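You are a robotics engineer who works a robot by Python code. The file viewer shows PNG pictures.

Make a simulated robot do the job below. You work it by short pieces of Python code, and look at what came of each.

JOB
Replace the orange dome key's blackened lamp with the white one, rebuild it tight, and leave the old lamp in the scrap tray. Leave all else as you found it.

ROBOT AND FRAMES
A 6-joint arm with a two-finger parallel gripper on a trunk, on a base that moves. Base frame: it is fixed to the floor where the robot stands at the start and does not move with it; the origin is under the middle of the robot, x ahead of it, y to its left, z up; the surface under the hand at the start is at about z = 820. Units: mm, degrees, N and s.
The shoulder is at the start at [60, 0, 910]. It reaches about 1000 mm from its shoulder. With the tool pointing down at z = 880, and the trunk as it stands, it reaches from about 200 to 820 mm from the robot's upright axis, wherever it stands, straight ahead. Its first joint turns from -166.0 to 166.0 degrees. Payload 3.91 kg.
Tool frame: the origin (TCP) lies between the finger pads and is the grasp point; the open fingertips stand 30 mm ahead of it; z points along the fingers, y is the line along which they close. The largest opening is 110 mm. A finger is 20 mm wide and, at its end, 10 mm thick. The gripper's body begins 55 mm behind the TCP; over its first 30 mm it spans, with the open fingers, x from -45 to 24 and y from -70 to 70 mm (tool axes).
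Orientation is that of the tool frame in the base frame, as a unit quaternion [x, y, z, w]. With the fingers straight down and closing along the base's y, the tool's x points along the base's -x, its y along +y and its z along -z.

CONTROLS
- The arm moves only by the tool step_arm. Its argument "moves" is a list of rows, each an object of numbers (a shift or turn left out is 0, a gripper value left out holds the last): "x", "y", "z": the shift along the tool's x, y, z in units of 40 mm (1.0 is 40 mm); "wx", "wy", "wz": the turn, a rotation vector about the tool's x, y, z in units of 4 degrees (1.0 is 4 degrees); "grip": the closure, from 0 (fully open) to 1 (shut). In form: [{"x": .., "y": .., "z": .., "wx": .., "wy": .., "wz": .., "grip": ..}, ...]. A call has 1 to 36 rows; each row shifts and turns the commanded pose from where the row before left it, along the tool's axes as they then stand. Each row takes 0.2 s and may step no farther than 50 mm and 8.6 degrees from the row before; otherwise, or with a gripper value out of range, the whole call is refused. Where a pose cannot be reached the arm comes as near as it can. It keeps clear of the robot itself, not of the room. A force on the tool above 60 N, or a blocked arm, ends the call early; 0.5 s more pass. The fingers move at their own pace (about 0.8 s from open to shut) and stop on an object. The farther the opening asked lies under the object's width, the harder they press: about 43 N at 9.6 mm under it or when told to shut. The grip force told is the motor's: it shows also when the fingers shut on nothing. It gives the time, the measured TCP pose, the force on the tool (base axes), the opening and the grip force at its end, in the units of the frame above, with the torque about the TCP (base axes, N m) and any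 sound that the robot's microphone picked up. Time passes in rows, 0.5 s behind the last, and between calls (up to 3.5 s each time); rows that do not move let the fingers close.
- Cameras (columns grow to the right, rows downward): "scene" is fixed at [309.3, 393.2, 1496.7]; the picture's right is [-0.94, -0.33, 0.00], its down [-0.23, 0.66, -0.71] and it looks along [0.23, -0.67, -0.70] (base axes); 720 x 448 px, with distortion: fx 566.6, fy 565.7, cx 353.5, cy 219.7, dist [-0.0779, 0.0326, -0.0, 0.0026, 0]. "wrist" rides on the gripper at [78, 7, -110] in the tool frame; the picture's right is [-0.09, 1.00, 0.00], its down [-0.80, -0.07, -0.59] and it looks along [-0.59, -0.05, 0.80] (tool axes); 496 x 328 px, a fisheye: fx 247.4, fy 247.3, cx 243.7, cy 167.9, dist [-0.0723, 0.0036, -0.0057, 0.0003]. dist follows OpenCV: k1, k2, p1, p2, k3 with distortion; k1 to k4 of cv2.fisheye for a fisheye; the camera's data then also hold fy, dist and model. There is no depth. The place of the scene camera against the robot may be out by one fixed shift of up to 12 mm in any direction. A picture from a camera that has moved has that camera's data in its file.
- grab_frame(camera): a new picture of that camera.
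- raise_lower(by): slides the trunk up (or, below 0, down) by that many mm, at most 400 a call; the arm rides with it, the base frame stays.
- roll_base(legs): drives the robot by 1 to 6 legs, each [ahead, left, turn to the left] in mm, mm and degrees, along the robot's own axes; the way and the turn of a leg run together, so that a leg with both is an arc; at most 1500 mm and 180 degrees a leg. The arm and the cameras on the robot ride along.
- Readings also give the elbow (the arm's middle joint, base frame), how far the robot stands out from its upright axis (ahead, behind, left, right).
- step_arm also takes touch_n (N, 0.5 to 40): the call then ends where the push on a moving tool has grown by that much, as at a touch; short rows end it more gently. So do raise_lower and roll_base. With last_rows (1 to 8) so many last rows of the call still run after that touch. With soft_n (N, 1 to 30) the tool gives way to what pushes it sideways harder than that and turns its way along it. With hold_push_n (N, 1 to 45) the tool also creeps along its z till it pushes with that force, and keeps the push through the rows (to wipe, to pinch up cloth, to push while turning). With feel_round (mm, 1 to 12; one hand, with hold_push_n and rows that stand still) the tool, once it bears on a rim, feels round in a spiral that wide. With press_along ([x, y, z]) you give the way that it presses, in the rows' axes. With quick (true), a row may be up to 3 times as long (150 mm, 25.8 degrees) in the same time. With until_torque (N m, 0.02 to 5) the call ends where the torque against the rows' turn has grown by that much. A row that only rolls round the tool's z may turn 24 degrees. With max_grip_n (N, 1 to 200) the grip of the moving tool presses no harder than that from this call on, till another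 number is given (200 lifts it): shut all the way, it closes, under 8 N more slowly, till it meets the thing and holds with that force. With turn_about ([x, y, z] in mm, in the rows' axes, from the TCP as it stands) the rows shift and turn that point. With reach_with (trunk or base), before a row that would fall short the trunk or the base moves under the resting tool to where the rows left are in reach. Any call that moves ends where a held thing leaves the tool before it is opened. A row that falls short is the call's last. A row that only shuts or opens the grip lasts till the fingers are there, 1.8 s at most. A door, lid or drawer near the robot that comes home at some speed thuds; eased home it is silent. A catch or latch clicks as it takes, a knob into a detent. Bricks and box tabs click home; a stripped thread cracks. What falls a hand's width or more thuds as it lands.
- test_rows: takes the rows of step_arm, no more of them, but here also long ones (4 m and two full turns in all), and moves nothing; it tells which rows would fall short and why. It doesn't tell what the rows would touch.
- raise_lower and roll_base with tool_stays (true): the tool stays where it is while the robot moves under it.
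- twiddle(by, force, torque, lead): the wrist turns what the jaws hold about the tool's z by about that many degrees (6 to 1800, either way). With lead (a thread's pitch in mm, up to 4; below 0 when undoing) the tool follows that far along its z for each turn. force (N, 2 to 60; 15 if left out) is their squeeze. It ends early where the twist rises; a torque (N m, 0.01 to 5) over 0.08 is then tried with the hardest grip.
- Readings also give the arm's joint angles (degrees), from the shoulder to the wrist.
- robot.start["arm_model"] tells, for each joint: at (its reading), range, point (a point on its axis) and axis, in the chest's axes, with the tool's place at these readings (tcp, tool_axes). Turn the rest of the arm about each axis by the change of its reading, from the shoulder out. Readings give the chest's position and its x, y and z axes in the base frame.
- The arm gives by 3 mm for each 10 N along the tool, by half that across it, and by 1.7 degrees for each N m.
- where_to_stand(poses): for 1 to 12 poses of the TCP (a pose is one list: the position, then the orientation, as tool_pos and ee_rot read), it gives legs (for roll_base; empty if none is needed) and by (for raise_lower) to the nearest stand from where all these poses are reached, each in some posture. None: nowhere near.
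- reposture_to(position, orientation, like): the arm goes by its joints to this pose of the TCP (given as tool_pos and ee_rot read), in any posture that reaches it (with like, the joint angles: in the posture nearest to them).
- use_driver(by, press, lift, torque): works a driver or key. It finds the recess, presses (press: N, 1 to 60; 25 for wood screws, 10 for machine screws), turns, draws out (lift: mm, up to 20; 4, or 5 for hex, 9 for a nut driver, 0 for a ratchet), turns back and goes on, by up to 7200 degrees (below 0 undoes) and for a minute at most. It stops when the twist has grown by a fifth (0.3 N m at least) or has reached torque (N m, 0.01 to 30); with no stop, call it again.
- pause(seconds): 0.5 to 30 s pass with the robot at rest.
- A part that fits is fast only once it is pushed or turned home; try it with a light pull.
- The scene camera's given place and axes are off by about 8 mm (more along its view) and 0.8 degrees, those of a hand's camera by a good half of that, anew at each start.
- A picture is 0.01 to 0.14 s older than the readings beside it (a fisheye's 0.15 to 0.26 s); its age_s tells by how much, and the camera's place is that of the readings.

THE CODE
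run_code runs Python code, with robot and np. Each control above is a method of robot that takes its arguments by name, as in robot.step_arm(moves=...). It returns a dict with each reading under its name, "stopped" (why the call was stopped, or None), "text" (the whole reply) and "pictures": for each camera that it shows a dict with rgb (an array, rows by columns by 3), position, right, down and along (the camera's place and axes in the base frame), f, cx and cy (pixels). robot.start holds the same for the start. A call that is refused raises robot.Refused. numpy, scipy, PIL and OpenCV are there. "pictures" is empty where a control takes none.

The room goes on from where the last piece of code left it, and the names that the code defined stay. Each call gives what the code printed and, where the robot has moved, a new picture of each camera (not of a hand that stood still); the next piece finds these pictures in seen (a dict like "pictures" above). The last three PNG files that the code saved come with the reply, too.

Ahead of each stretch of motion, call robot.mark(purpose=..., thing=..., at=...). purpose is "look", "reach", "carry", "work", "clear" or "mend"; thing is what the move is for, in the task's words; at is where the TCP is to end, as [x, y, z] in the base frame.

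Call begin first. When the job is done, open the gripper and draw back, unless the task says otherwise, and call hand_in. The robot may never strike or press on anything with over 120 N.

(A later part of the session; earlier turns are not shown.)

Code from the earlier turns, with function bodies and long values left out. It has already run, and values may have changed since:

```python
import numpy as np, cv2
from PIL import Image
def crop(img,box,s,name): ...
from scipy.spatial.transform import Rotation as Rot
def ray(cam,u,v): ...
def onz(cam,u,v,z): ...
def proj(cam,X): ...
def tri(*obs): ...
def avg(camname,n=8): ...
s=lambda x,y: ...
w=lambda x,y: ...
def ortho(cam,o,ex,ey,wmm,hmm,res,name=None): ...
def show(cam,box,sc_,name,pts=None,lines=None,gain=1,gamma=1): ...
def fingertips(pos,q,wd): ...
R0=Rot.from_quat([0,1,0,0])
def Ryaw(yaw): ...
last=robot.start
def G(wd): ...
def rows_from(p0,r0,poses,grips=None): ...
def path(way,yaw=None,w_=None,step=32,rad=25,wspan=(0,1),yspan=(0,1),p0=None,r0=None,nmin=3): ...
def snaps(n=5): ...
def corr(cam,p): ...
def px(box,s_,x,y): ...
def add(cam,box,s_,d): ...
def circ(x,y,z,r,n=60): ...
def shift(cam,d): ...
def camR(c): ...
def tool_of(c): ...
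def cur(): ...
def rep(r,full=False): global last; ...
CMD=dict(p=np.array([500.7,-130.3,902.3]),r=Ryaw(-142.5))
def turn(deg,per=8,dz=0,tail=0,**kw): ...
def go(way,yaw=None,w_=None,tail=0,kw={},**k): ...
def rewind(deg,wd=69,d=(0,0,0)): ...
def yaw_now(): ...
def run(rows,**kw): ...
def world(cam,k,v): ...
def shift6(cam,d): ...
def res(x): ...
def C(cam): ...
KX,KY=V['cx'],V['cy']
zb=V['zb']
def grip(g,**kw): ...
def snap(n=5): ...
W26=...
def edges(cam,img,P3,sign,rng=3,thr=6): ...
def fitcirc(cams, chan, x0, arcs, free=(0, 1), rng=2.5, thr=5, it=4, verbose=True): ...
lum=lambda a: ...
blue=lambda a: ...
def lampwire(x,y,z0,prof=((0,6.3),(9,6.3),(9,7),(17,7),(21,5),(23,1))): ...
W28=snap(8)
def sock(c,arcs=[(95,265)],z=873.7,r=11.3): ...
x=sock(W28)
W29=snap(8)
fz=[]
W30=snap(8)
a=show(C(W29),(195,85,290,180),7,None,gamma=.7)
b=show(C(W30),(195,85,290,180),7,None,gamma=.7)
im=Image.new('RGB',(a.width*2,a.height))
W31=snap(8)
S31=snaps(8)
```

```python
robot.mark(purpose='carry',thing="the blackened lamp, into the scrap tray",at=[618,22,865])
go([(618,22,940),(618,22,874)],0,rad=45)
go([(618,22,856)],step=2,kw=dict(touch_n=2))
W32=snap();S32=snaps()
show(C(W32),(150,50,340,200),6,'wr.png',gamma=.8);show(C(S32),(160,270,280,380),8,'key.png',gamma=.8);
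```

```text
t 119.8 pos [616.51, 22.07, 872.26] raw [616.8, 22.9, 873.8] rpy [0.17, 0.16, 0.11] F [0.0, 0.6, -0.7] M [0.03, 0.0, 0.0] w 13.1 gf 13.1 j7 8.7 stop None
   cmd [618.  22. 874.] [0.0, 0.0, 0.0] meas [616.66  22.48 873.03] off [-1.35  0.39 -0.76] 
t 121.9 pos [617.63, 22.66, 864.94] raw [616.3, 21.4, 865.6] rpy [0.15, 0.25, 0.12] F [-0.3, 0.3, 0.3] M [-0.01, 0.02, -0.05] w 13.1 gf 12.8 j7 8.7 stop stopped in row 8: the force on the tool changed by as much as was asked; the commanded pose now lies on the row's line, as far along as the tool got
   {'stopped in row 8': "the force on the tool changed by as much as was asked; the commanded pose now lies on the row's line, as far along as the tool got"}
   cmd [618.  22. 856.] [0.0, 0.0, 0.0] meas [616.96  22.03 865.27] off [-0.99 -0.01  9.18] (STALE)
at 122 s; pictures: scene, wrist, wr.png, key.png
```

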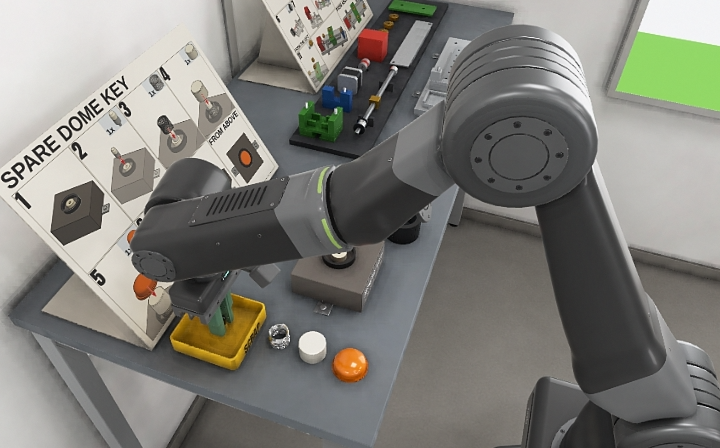

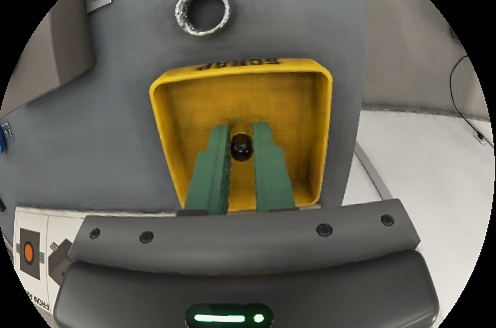

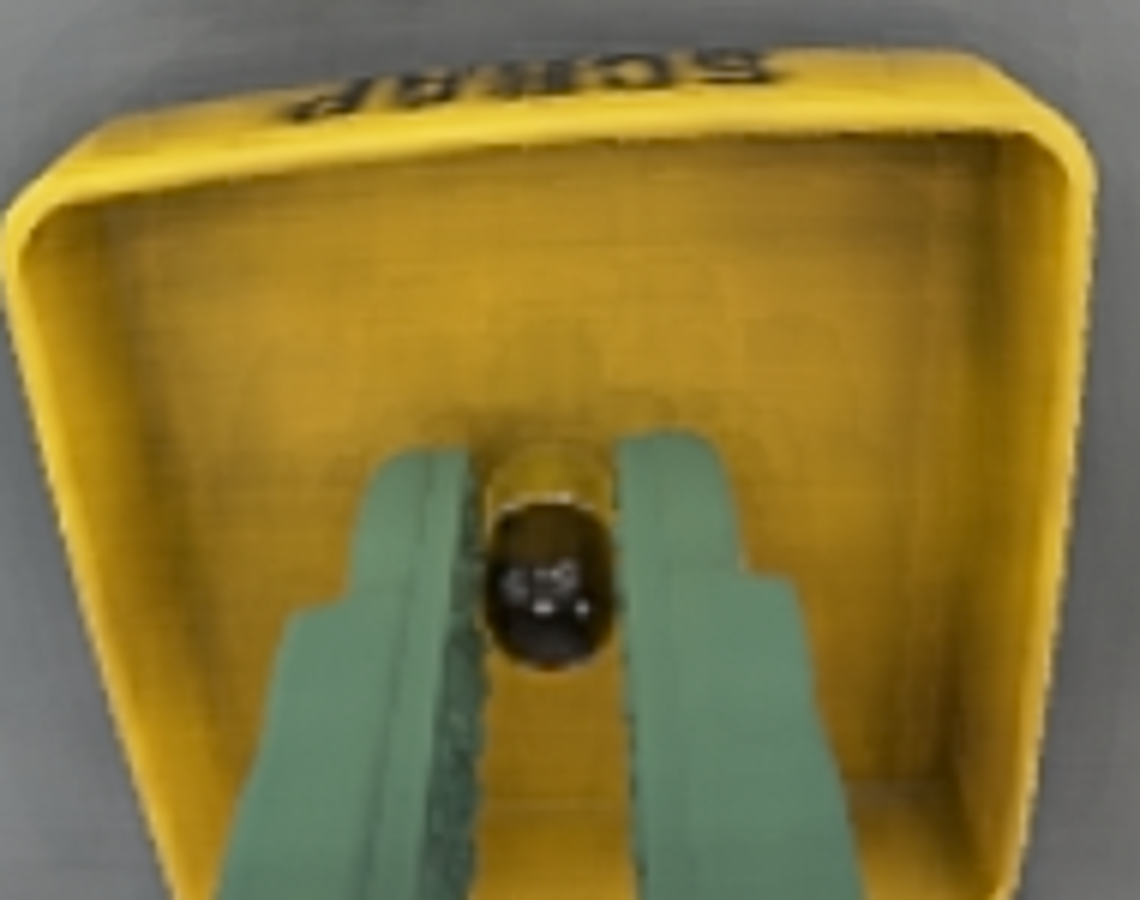

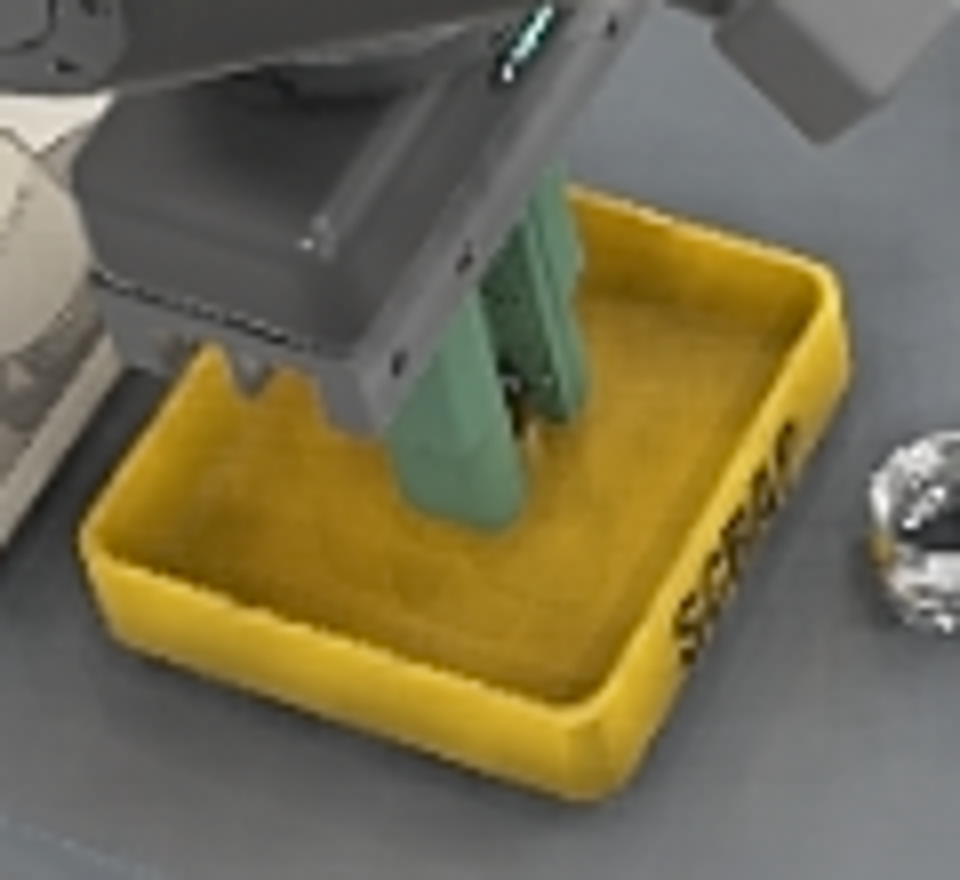

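```python
CMD['p']=last['m'].copy()
robot.mark(purpose='clear',thing="the blackened lamp",at=[617,22,910])
grip(G(30),max_grip_n=200)
robot.mark(purpose='reach',thing="the white lamp",at=[578.6,-275.5,868.3])
go([(CMD['p'][0],CMD['p'][1],925),(578.8,-275.5,925),(578.8,-275.5,895)],0,rad=45,tail=2,step=38)
W33=snap(8);S33=snaps()
def holder(c,arcs=[(0,360)],z=833.7):
    t=c['tp']+c['D'][:3];x=fitcirc([C(c)],blue,[578.6,-275.5,z,20],[arcs],free=(0,1),verbose=False);x=fitcirc([C(c)],blue,x,[arcs],free=(0,1))
    print('tool',t.round(2),'holder - tool',(x[:2]-t[:2]).round(2));return x
x=holder(W33,[(80,280)])
show(C(W33),(190,70,300,170),10,'wr.png',gamma=.8,lines=[circ(*x)]);show(C(S33),(160,270,280,380),6,'key.png',gamma=.8);
```

```text
t 122.7 pos [617.22, 22.93, 866.2] raw [615.3, 22.9, 865.8] rpy [0.43, -0.11, 0.14] F [-0.4, -0.2, 0.4] M [0.04, -0.02, 0.01] w 30.2 gf 0.0 j7 8.7 stop None
   {'mean force': [0.17, 0.21, 0.41]}
   cmd [616.96  22.03 865.27] [0.0, 0.0, 0.0] meas [616.26  22.92 866.  ] off [-0.73  0.85  0.61] 
t 126.6 pos [580.45, -274.74, 894.54] raw [579.6, -275.7, 894.4] rpy [0.55, -0.07, 0.16] F [0.9, 0.3, 0.3] M [0.0, -0.03, 0.01] w 30.2 gf 0.1 j7 -22.0 stop None
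   {'mean force': [-0.21, 0.14, -0.05]}
   cmd [ 578.8 -275.5  895. ] [0.0, 0.0, 0.0] meas [ 580.03 -275.22  894.47] off [ 1.26  0.26 -0.51] 
fit [ 578.96 -273.82  833.7    20.  ] n 37 rms 0.5
tool [ 580.03 -275.22  894.47] holder - tool [-1.06  1.4 ]
at 127 s; pictures: scene, wrist, wr.png, key.png
```

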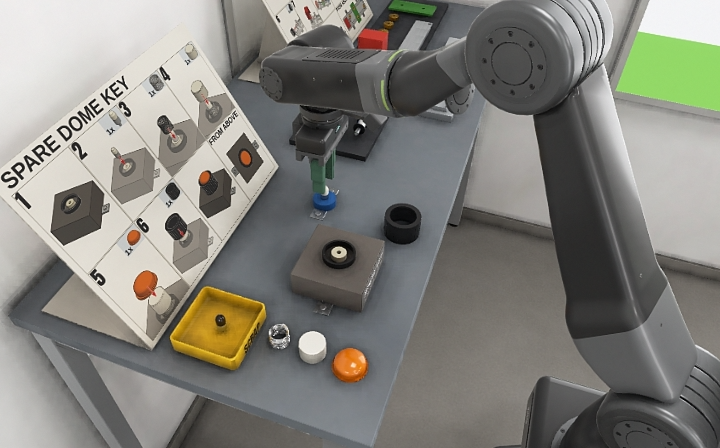

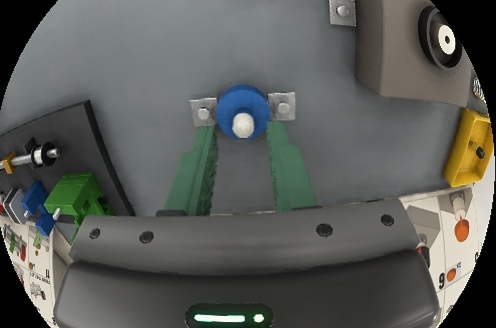

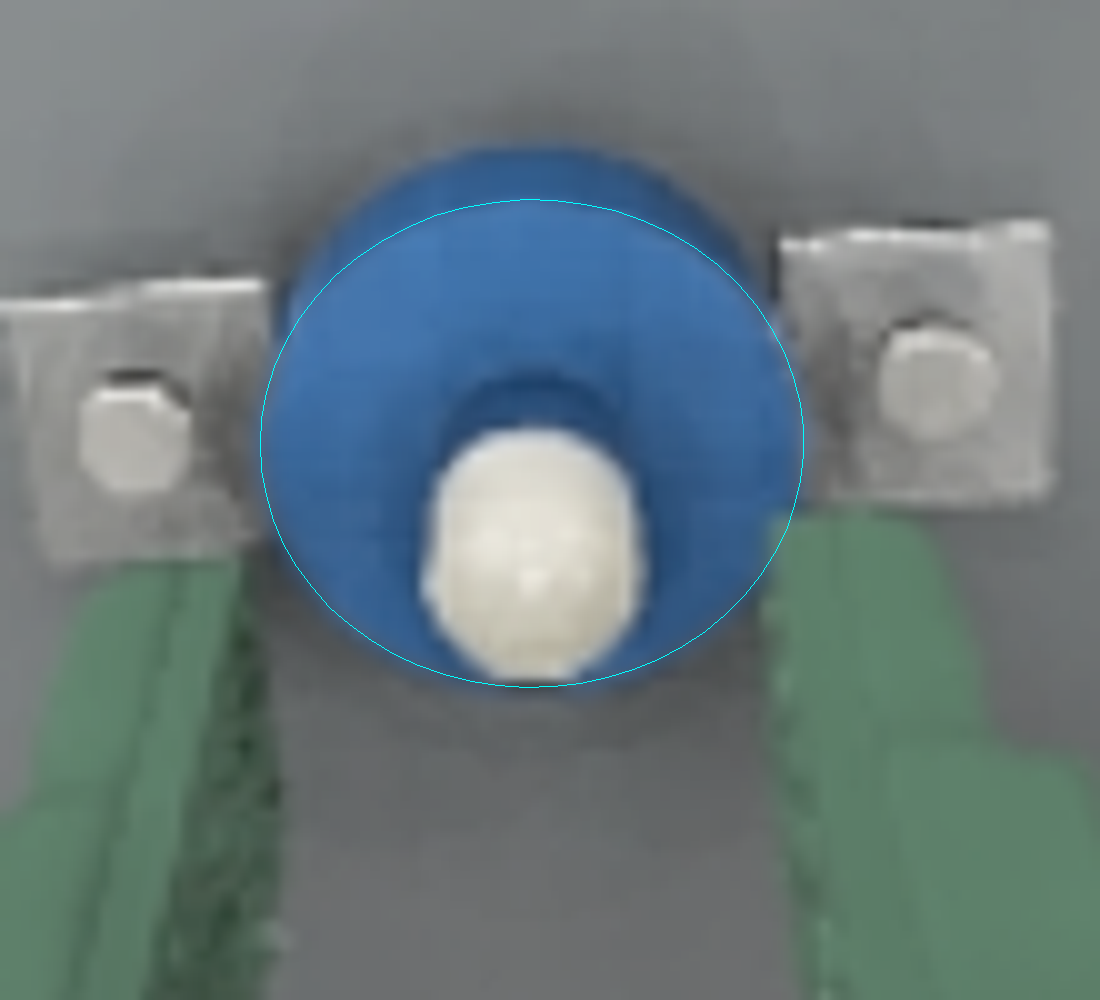

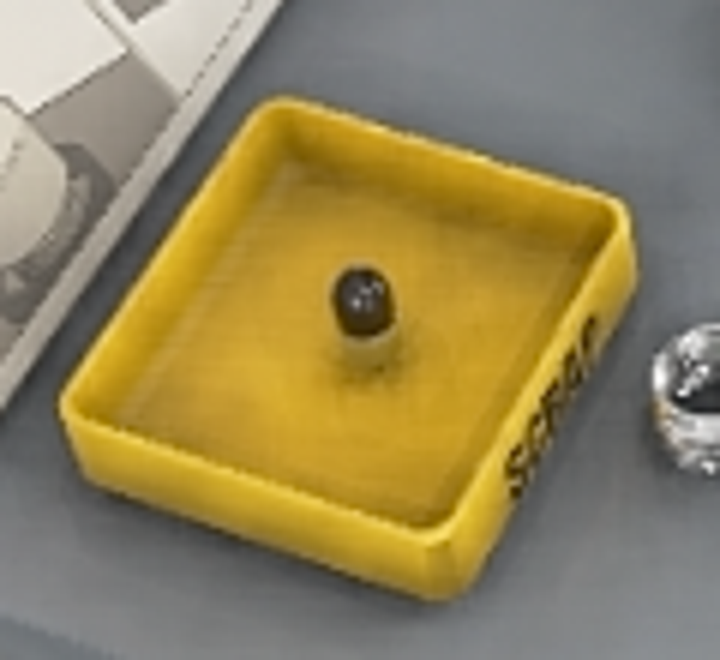

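```python
CMD['p']=np.array([580.0,-275.2,894.5]);CMD['r']=Rot.from_euler('xyz',[.45,-.05,.15],degrees=True)*R0
go([(579.0,-273.9,868.2)],0,24,step=9,tail=2)
W34=snap(8)
x=holder(W34,[(115,245)])
a=show(C(W28),(195,85,290,180),7,None,gamma=.7);b=show(C(W34),(195,85,290,180),7,None,gamma=.9,lines=[circ(*x)])
im=Image.new('RGB',(a.width*2,a.height));im.paste(a,(0,0));im.paste(b,(a.width,0));im.save('wr.png')
```

```text
t 128.0 pos [579.87, -273.8, 867.56] raw [578.6, -274.4, 868.6] rpy [0.04, -0.19, 0.09] F [0.4, 0.7, 0.2] M [-0.02, 0.0, -0.04] w 24.2 gf 0.0 j7 -21.6 stop None
   {'mean force': [-0.31, 0.08, -0.29]}
   cmd [ 579.  -273.9  868.2] [-0.0, 0.0, -0.0] meas [ 579.24 -274.1   868.08] off [ 0.28 -0.21 -0.03] 
fit [ 579.13 -275.91  833.7    20.  ] n 18 rms 0.82
tool [ 579.24 -274.1   868.08] holder - tool [-0.11 -1.81]
at 128 s; pictures: scene, wrist, wr.png
```

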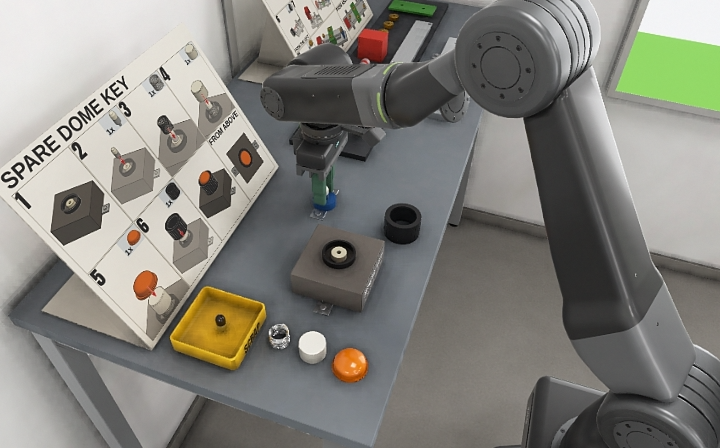

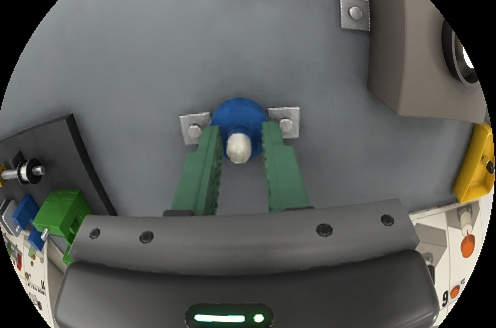

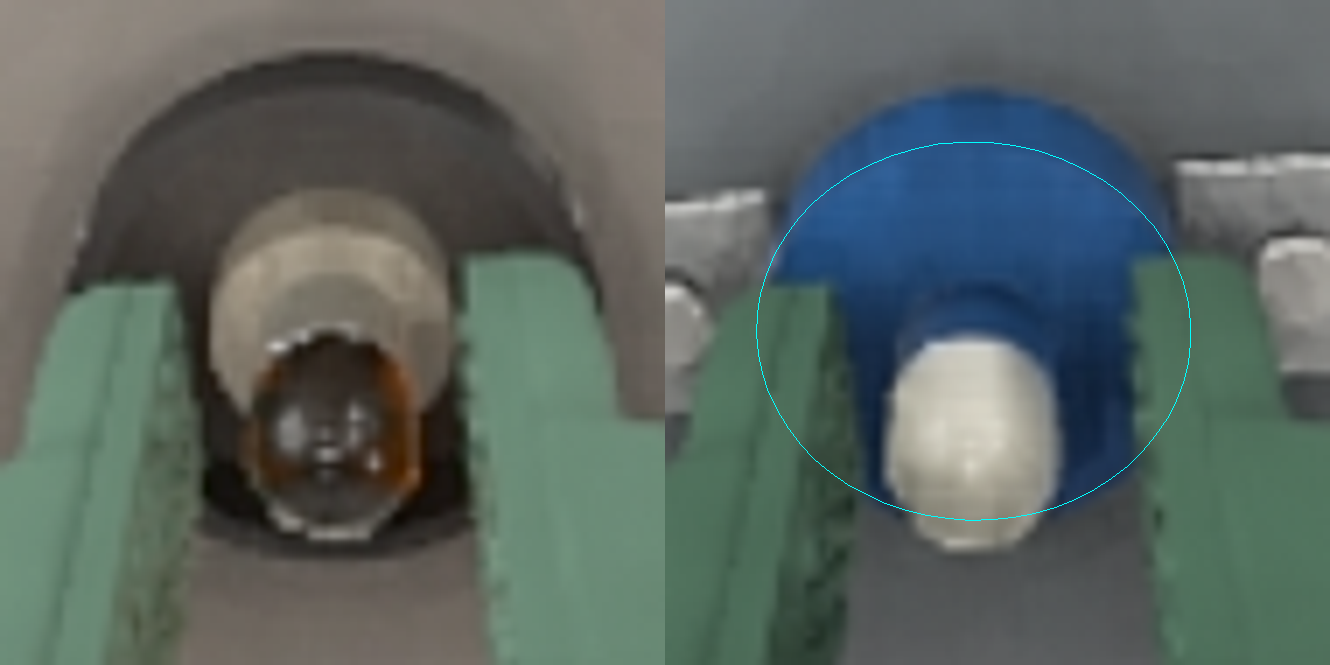

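```python
go([CMD['p']+[.2,-1.7,0]],nmin=2,tail=1)
W35=snap(8)
def whitefit(c,box=(222,122,262,172)):
    a=c['rgb'].astype(float)[box[1]:box[3],box[0]:box[2]];m=np.clip((a[...,0]-70)/60,0,1)*(a[...,0]>a[...,1]-12)
    yy,xx=np.mgrid[box[1]:box[3],box[0]:box[2]];return np.array([(m*xx).sum()/m.sum(),(m*yy).sum()/m.sum(),m.sum()]).round(2)
print(whitefit(W34),whitefit(W35))
a=show(C(W28),(195,85,290,180),7,None,gamma=.7);b=show(C(W35),(195,85,290,180),7,None,gamma=.9)
im=Image.new('RGB',(a.width*2,a.height));im.paste(a,(0,0));im.paste(b,(a.width,0));im.save('wr.png')
print(proj(C(W35),[W35['tp']+W35['D'][:3]+[0,0,-17]]))
```

```text
t 128.7 pos [578.75, -274.92, 868.05] raw [579.0, -274.5, 868.7] rpy [0.08, -0.12, 0.23] F [-0.2, -0.2, 0.4] M [0.0, 0.0, 0.01] w 24.2 gf 0.1 j7 -21.8 stop None
   cmd [ 579.2 -275.6  868.2] [-0.0, 0.0, -0.0] meas [ 578.88 -274.71  868.38] off [-0.3   0.92  0.05] 
[238.4  148.16 595.3 ] [240.46 146.85 602.57]
[[241.20660529 147.8222314 ]]
at 129 s; pictures: scene, wrist, wr.png
```

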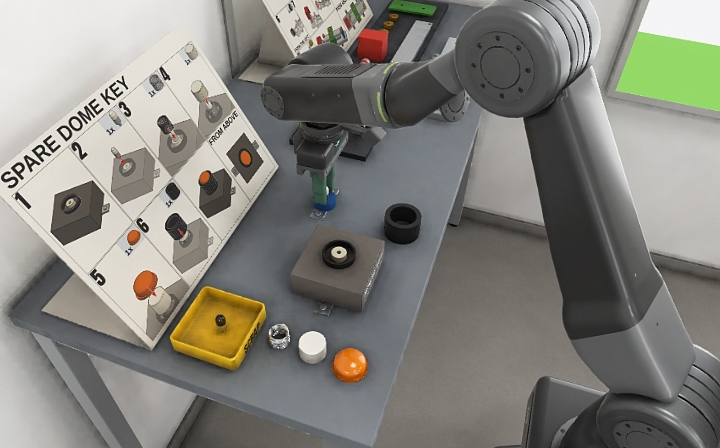

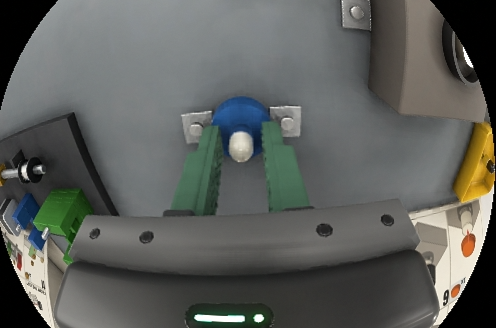

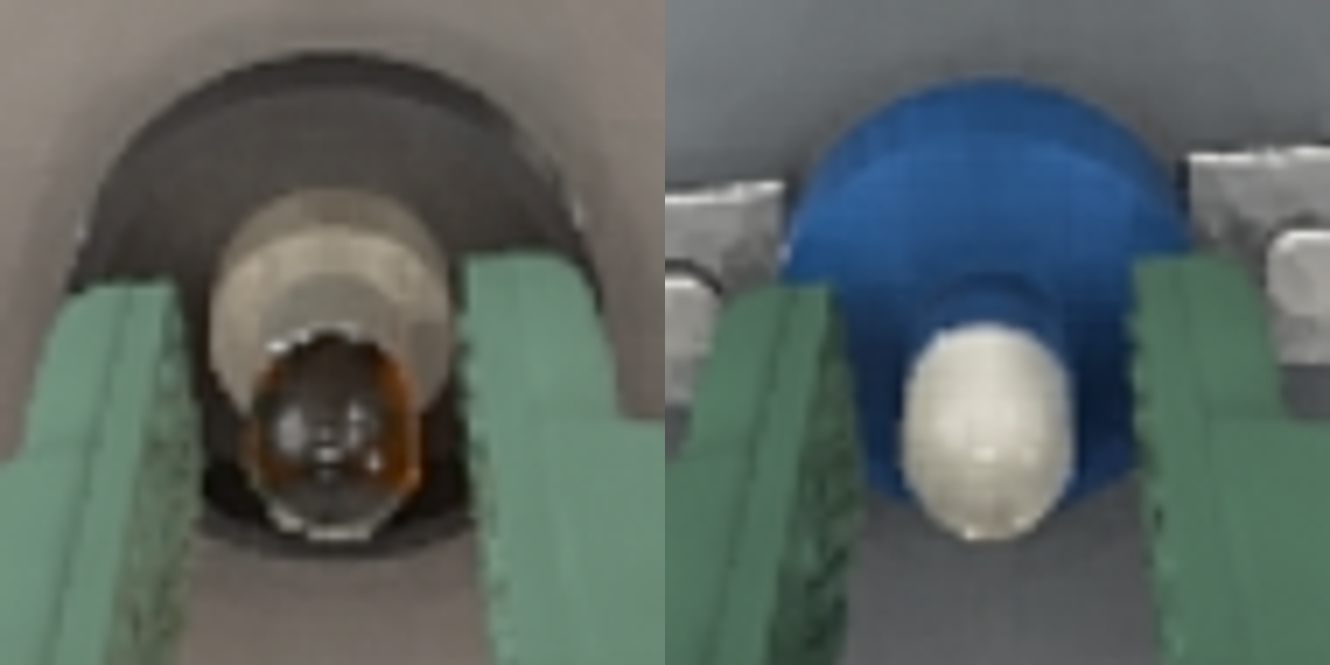

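```python
grip(1,max_grip_n=16)
W36=snap(8);print(whitefit(W36))
robot.mark(purpose='carry',thing="the white lamp, from its holder to the socket",at=[499,-129.7,920])
go([CMD['p']+[0,0,20]],step=4,kw=dict(touch_n=14))
W37=snap(8);S37=snaps(8);print(whitefit(W37))
a=show(C(W36),(195,85,290,180),7,None,gamma=.9);b=show(C(W37),(195,85,290,180),7,None,gamma=.9)
im=Image.new('RGB',(a.width*2,a.height));im.paste(a,(0,0));im.paste(b,(a.width,0));im.save('wr.png')
show(C(S37),(298,160,348,226),12,'key.png',gamma=.8);
```

```text
t 130.6 pos [579.24, -275.35, 868.98] raw [579.0, -274.8, 868.8] rpy [-0.42, -0.09, -0.24] F [0.4, 0.3, -0.1] M [0.02, 0.01, -0.03] w 13.2 gf 13.0 j7 -21.0 stop None
   {'mean force': [0.12, 0.07, -0.13]}
   cmd [ 579.2 -275.6  868.2] [-0.0, 0.0, -0.0] meas [ 579.12 -275.08  868.89] off [-0.1   0.51  0.73] 
[241.03 145.06 483.53]
t 132.5 pos [579.64, -274.67, 889.14] raw [580.3, -275.4, 889.9] rpy [-0.38, 0.01, -0.33] F [0.4, 0.4, -0.1] M [-0.02, -0.02, 0.0] w 13.2 gf 12.8 j7 -21.0 stop None
   cmd [ 579.2 -275.6  888.2] [-0.0, 0.0, -0.0] meas [ 579.97 -275.03  889.52] off [0.71 0.5  1.35] 
[241.66 145.81 505.7 ]
at 133 s; pictures: scene, wrist, wr.png, key.png
```

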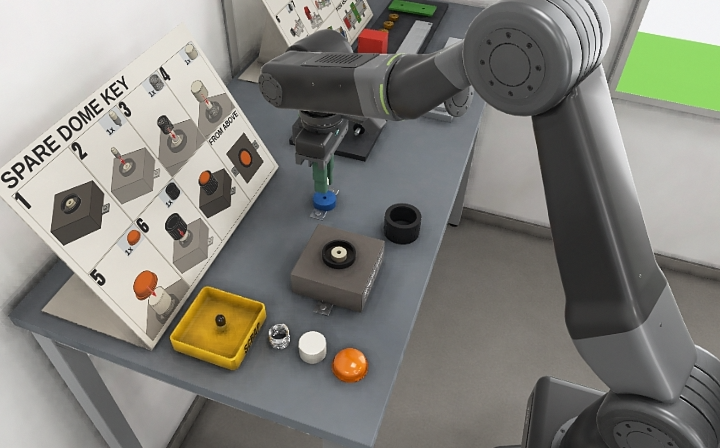

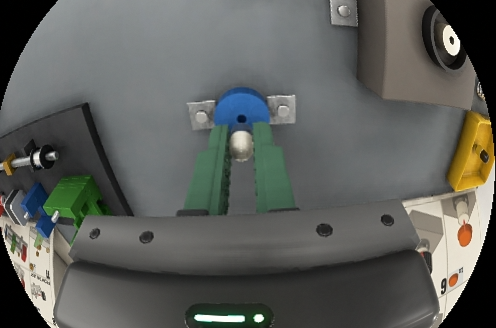

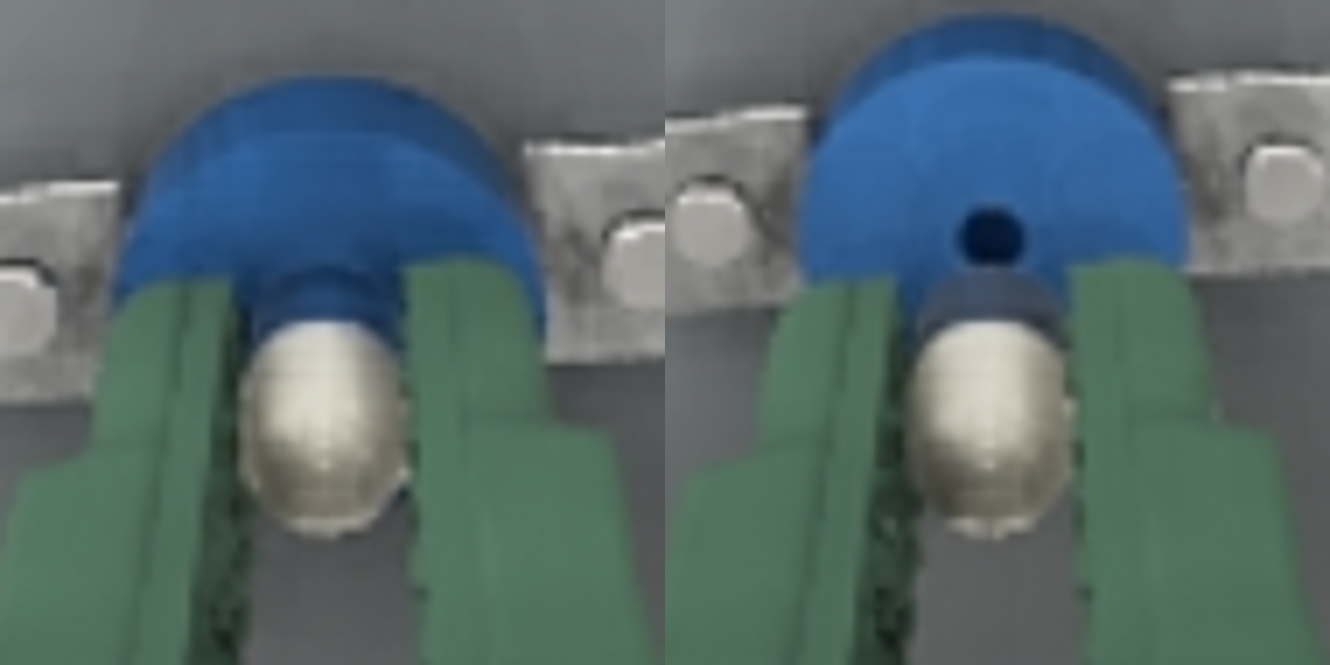

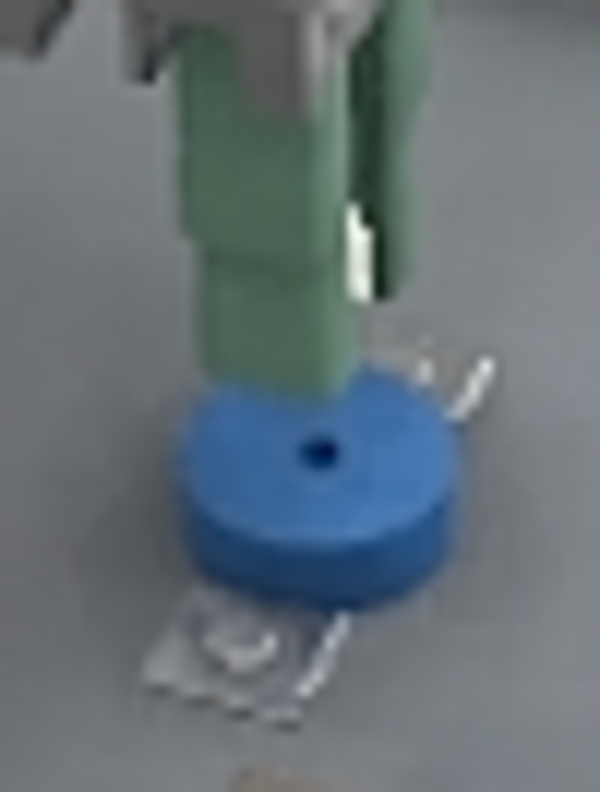

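```python
CMD['p']=CMD['p']+[.4,.5,.8];CMD['r']=Rot.from_euler('xyz',[-.2,0,-.1],degrees=True)*R0
go([(579.6,-275,940),(499.5,-129.7,940),(499.5,-129.7,922)],0,rad=35,tail=2,step=26)
W38=snap(10);S38=snaps(8);print(whitefit(W38))
x=sock(W38,[(110,250)])
a=show(C(W31),(205,85,280,175),9,None,gamma=.8);b=show(C(W38),(205,85,280,175),9,None,gamma=.8,lines=[circ(*x),circ(*x[:3],3)])
im=Image.new('RGB',(a.width*2,a.height));im.paste(a,(0,0));im.paste(b,(a.width,0));im.save('wr.png')
show(C(S38),(312,215,368,275),12,'key.png',gamma=.8);
```

```text
t 135.6 pos [499.09, -129.5, 920.05] raw [496.7, -129.8, 921.9] rpy [0.1, 0.1, -0.14] F [-0.3, -0.5, 0.0] M [0.01, 0.01, 0.01] w 13.2 gf 12.7 j7 -8.2 stop None
   {'mean force': [-0.17, 0.1, -0.28]}
   cmd [ 499.5 -129.7  922. ] [0.0, 0.0, -0.0] meas [ 497.9  -129.65  920.97] off [-1.58  0.03 -0.94] 
[241.09 143.36 670.98]
fit [ 499.35 -130.08  873.7    11.3 ] n 28 rms 0.3
tool [ 497.9  -129.65  920.97] socket - tool [ 1.45 -0.43]
at 136 s; pictures: scene, wrist, wr.png, key.png
```

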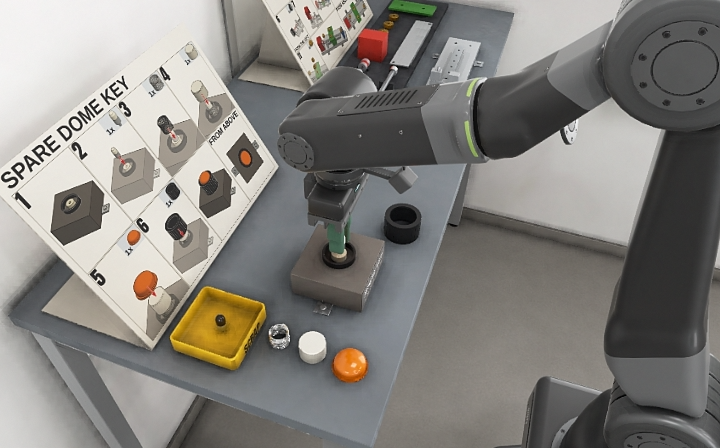

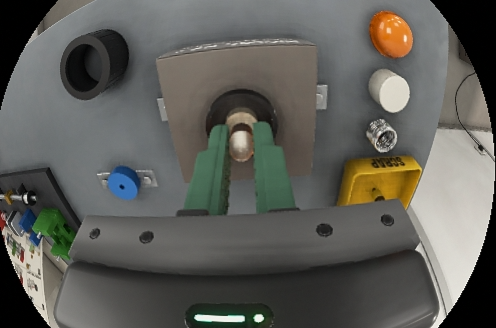

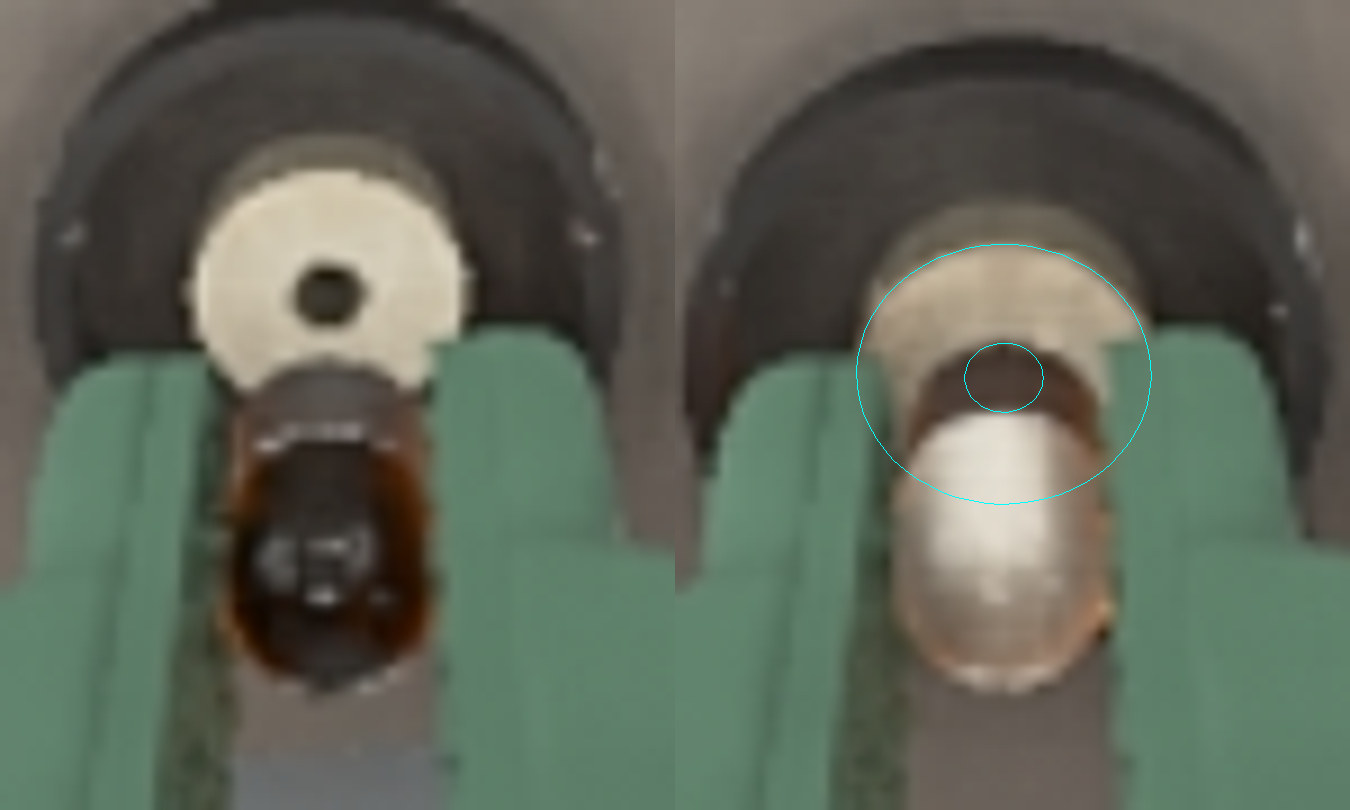

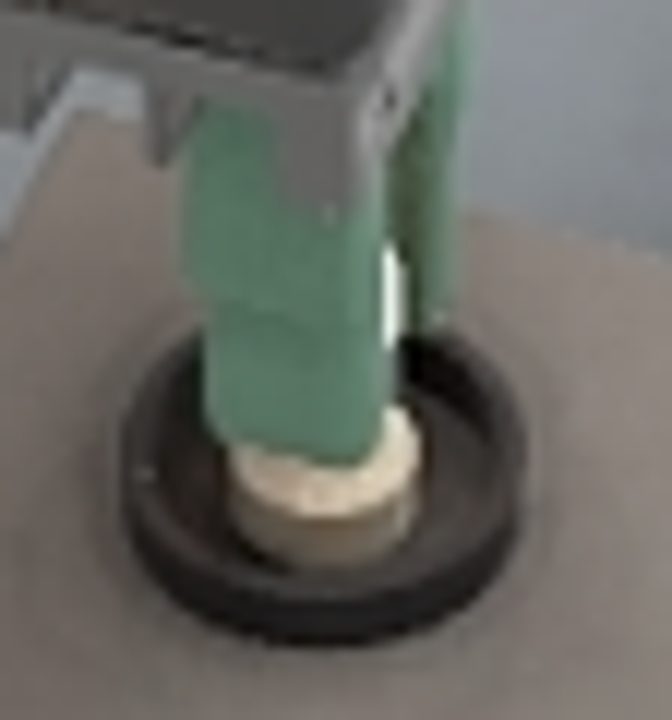

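```python
def inhand(c,dz,r,arcs,chan,free=(0,1),thr=3):
    t=c['tp']+c['D'][:3];x=[t[0],t[1],t[2]+dz,r]
    x=fitcirc([C(c)],chan,x,[arcs],free=free,verbose=False,thr=thr);x=fitcirc([C(c)],chan,x,[arcs],free=free,verbose=False,thr=thr,rng=1.5)
    Rm=Rot.from_quat(c['q']);loc=R0.apply(Rm.inv().apply(x[:3]-t));print('in hand (level axes)',loc.round(2),'r',x[3].round(2));return x
dark=lambda a:-a.mean(2)
print('old base');xo=inhand(W31,-34.6,6.5,[(130,235)],dark)
print('new base');xn=inhand(W38,-35.2,6.5,[(115,250)],dark)
print('socket when old lamp gripped');sock(W29,[(140,220)]);sock(W28);sock(W31,[(70,290)])
print('hole');inhand(W31,873.7-937.6,3,[(0,360)],dark,free=(0,1,3));inhand(W37,833.7-889.5,3,[(40,320)],lambda a:-a[...,2],free=(0,1,3))
print('holder when gripped');holder(W36,[(115,245)])
# collar foot as an independent reference
for nm,c in dict(W28=W28,W29=W29,W31=W31,W38=W38).items():
    print(nm);inhand(c,zb-(c['tp']+c['D'][:3])[2],24.6,[(125,240)],dark)
```

```text
old base
in hand (level axes) [ -0.23  -0.23 -34.6 ] r 6.5
new base
in hand (level axes) [ -1.08  -0.13 -35.2 ] r 6.5
socket when old lamp gripped
fit [ 499.84 -130.01  873.7    11.3 ] n 16 rms 0.18
tool [ 499.66 -129.76  908.3 ] socket - tool [ 0.19 -0.25]
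fit [ 498.67 -129.6   873.7    11.3 ] n 34 rms 0.55
tool [ 498.98 -129.99  908.3 ] socket - tool [-0.32  0.38]
fit [ 500.31 -130.3   873.7    11.3 ] n 44 rms 0.17
tool [ 498.06 -129.5   937.58] socket - tool [ 2.25 -0.8 ]
hole
in hand (level axes) [  2.28  -0.77 -63.9 ] r 2.95
in hand (level axes) [ -0.6   -0.31 -55.8 ] r 3.32
holder when gripped
fit [ 578.1  -275.24  833.7    20.  ] n 24 rms 0.68
tool [ 579.12 -275.08  868.89] holder - tool [-1.02 -0.16]
W28
in hand (level axes) [ -0.44   0.33 -44.37] r 24.6
W29
in hand (level axes) [ -0.2   -0.36 -44.37] r 24.6
W31
in hand (level axes) [  1.8   -0.81 -73.64] r 24.6
W38
in hand (level axes) [  1.26  -0.48 -57.04] r 24.6
at 136 s; pictures: none, as the robot has not moved
```

```python
robot.mark(purpose='work',thing="push the white lamp into the socket",at=[500.2,-130,908.5])
go([CMD['p']+[2.4,-.3,-2]],nmin=2,tail=2)
W39=snap(10)
def align(c):
    x=sock(c,[(115,245)]);inhand(c,zb-(c['tp']+c['D'][:3])[2],24.6,[(125,240)],dark);print('lamp');inhand(c,-35.2,6.5,[(115,250)],dark);return x
x=align(W39)
show(C(W39),(205,85,280,175),9,'wr.png',gamma=.8,lines=[circ(*x),circ(*x[:3],3)]);
```

```text
t 136.4 pos [501.41, -129.82, 916.89] raw [501.1, -129.5, 918.1] rpy [0.12, 0.29, -0.25] F [0.0, 0.1, -0.8] M [-0.03, -0.01, -0.01] w 13.2 gf 12.6 j7 -8.1 stop None
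   {'mean force': [0.34, -0.1, -0.17]}
   cmd [ 501.9 -130.   920. ] [0.0, 0.0, -0.0] meas [ 501.26 -129.66  917.5 ] off [-0.7   0.36 -2.45] 
fit [ 499.04 -129.89  873.7    11.3 ] n 26 rms 0.22
tool [ 501.26 -129.66  917.5 ] socket - tool [-2.22 -0.23]
in hand (level axes) [ -2.15  -0.39 -53.57] r 24.6
lamp
in hand (level axes) [ -1.28  -0.16 -35.21] r 6.5
at 136 s; pictures: scene, wrist, wr.png
```

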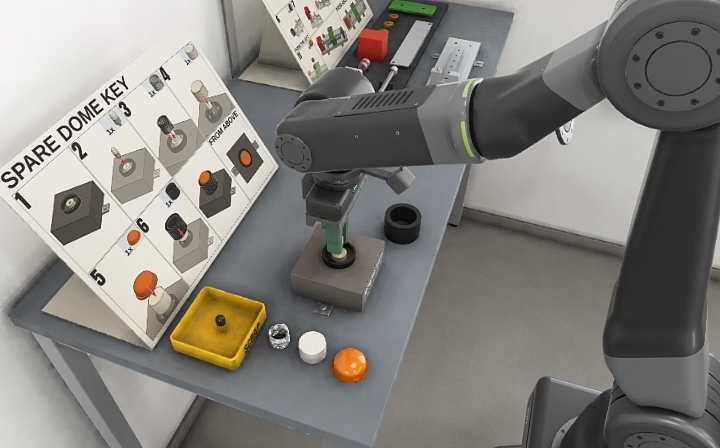

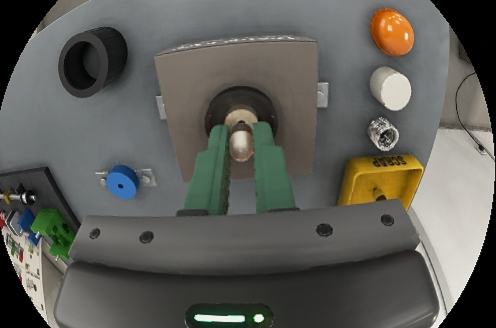

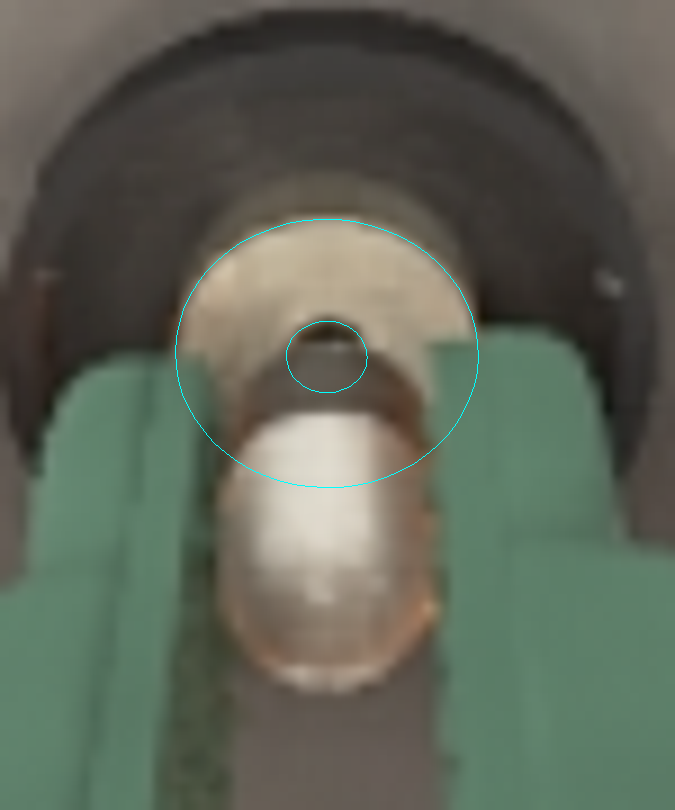

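```python
CMD['p']=np.array([501.3,-129.7,917.8])
rows=rows_from(CMD['p'],CMD['r'],[(CMD['p']+[-.9,-.15,0],CMD['r'])]+[(CMD['p']+[-.9,-.15,-.8*i],CMD['r']) for i in range(0,16)])
run(rows,touch_n=4)
W40=snap(10);S40=snaps();x=align(W40)
show(C(W40),(205,85,280,175),9,'wr.png',gamma=.8,lines=[circ(*x),circ(*x[:3],3)]);
```

```text
t 140.6 pos [501.07, -129.61, 907.9] raw [500.2, -130.3, 908.9] rpy [-0.17, 0.16, -0.14] F [0.3, 1.1, -3.0] M [0.02, 0.0, 0.02] w 13.2 gf 12.7 j7 -8.1 stop stopped in row 17: the force on the tool changed by as much as was asked; the commanded pose now lies on the row's line, as far along as the tool got
   {'heard': 'snap', 'stopped in row 17': "the force on the tool changed by as much as was asked; the commanded pose now lies on the row's line, as far along as the tool got"}
   cmd [ 500.4  -129.85  905.8 ] [0.0, 0.0, -0.0] meas [ 500.64 -129.96  908.4 ] off [ 0.19 -0.27  3.5 ] (STALE)
fit [ 499.55 -130.23  873.7    11.3 ] n 23 rms 0.53
tool [ 500.64 -129.96  908.4 ] socket - tool [-1.09 -0.28]
in hand (level axes) [-1.310e+00  1.000e-02 -4.447e+01] r 24.6
lamp
in hand (level axes) [ -1.03  -0.17 -35.2 ] r 6.5
at 141 s; pictures: scene, wrist, wr.png
```

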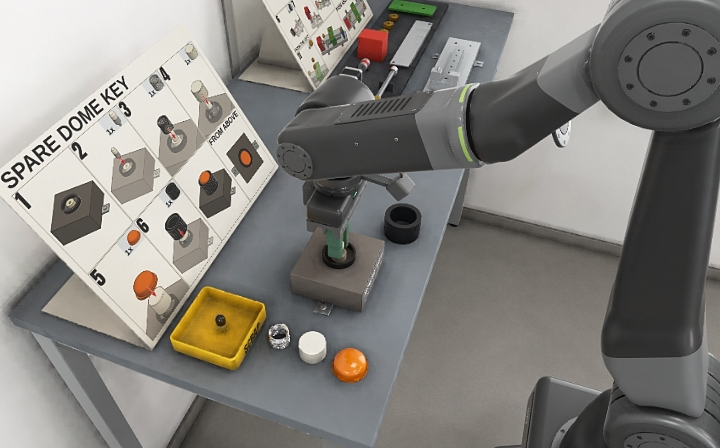

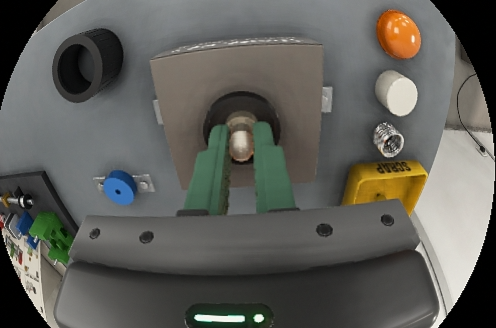

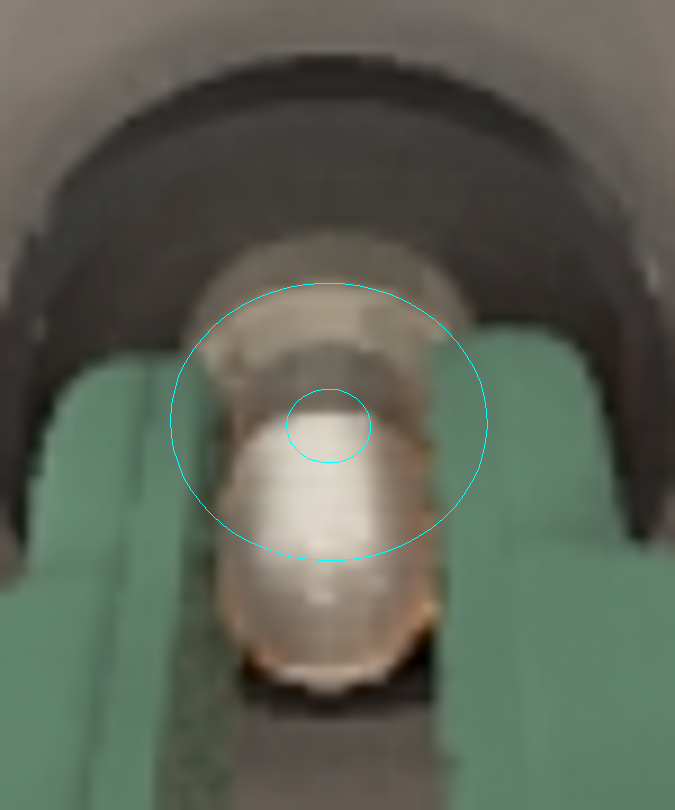

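```python
CMD['p']=np.array([500.5,-130.0,909.2])
run([{'z':1.4/40},{'z':1.4/40},{'x':0.},{'x':0.},{'x':0.}])
run([{'z':-1.3/40},{'z':-1.3/40},{'x':0.},{'x':0.},{'x':0.}])
```

```text
t 141.8 pos [501.09, -129.49, 907.85] raw [500.2, -130.2, 908.9] rpy [-0.27, 0.2, -0.13] F [-1.6, -1.5, 5.9] M [-0.01, 0.06, -0.03] w 13.2 gf 12.8 j7 -7.9 stop None
   {'mean force': [-2.32, -1.27, 5.4]}
   cmd [ 500.5 -130.   906.4] [0.0, 0.0, -0.0] meas [ 500.64 -129.84  908.38] off [0.49 0.35 0.35] 
t 143.0 pos [500.23, -129.59, 908.48] raw [500.3, -130.3, 908.9] rpy [-0.16, 0.39, -0.07] F [-2.4, -1.9, -0.9] M [0.02, -0.02, 0.0] w 13.2 gf 12.4 j7 -8.0 stop None
   {'mean force': [-2.61, -0.42, -1.56]}
   cmd [ 500.5 -130.   909. ] [0.0, 0.0, -0.0] meas [ 500.26 -129.94  908.69] off [0.16 0.12 0.16]
at 143 s; pictures: scene, wrist
```

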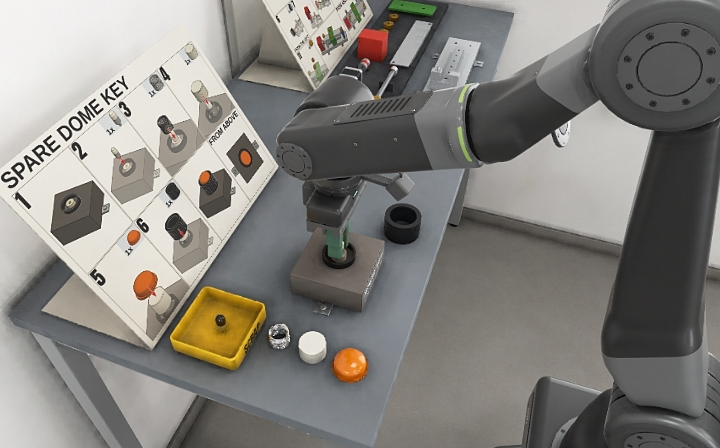

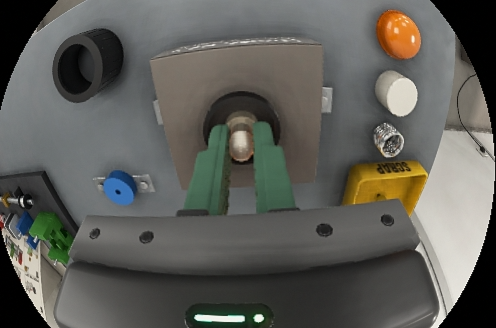

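```python
robot.mark(purpose='clear',thing="the white lamp",at=[500,-130,945])
run([{'z':.5/40,'grip':G(40)},{'grip':G(40)}],max_grip_n=200)
W41=snap(8)
robot.mark(purpose='reach',thing="the spring",at=[535.7,9.4,864.5])
go([(500.4,-130,950),(535.7,9.3,950),(535.7,9.3,882)],0,rad=30,tail=2)
W42=snap(8);S42=snaps()
a=show(C(W41),(190,80,295,180),6,None,gamma=.8);b=show(C(W42),(190,80,295,180),6,None,gamma=.8,lines=[circ(535.7,9.3,820.2,14),circ(535.7,9.3,844.5,14)])
im=Image.new('RGB',(a.width*2,a.height));im.paste(a,(0,0));im.paste(b,(a.width,0));im.save('wr.png')
show(C(W26),(190,80,295,180),6,'wr2.png',gamma=.8,lines=[circ(535.7,9.3,820.2,14),circ(535.7,9.3,844.5,14)]);
```

```text
t 144.7 pos [500.38, -129.67, 906.98] raw [499.4, -129.0, 908.1] rpy [0.24, -0.15, -0.1] F [-0.3, -0.3, 0.3] M [0.01, -0.03, -0.02] w 40.0 gf 0.1 j7 -8.3 stop None
   cmd [ 500.5 -130.   908.5] [0.0, 0.0, -0.0] meas [ 499.89 -129.33  907.54] off [-0.57  0.71 -1.05] 
t 147.2 pos [534.27, 10.99, 881.27] raw [535.6, 9.6, 881.2] rpy [-0.05, -0.04, -0.09] F [0.8, -0.2, 0.5] M [0.0, 0.02, 0.02] w 40.0 gf 0.0 j7 9.2 stop None
   {'mean force': [-0.05, -0.26, -0.2]}
   cmd [535.7   9.3 882. ] [-0.0, 0.0, 0.0] meas [534.93  10.3  881.24] off [-0.76  1.03 -0.7 ]
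at 147 s; pictures: scene, wrist, wr.png, wr2.png
```

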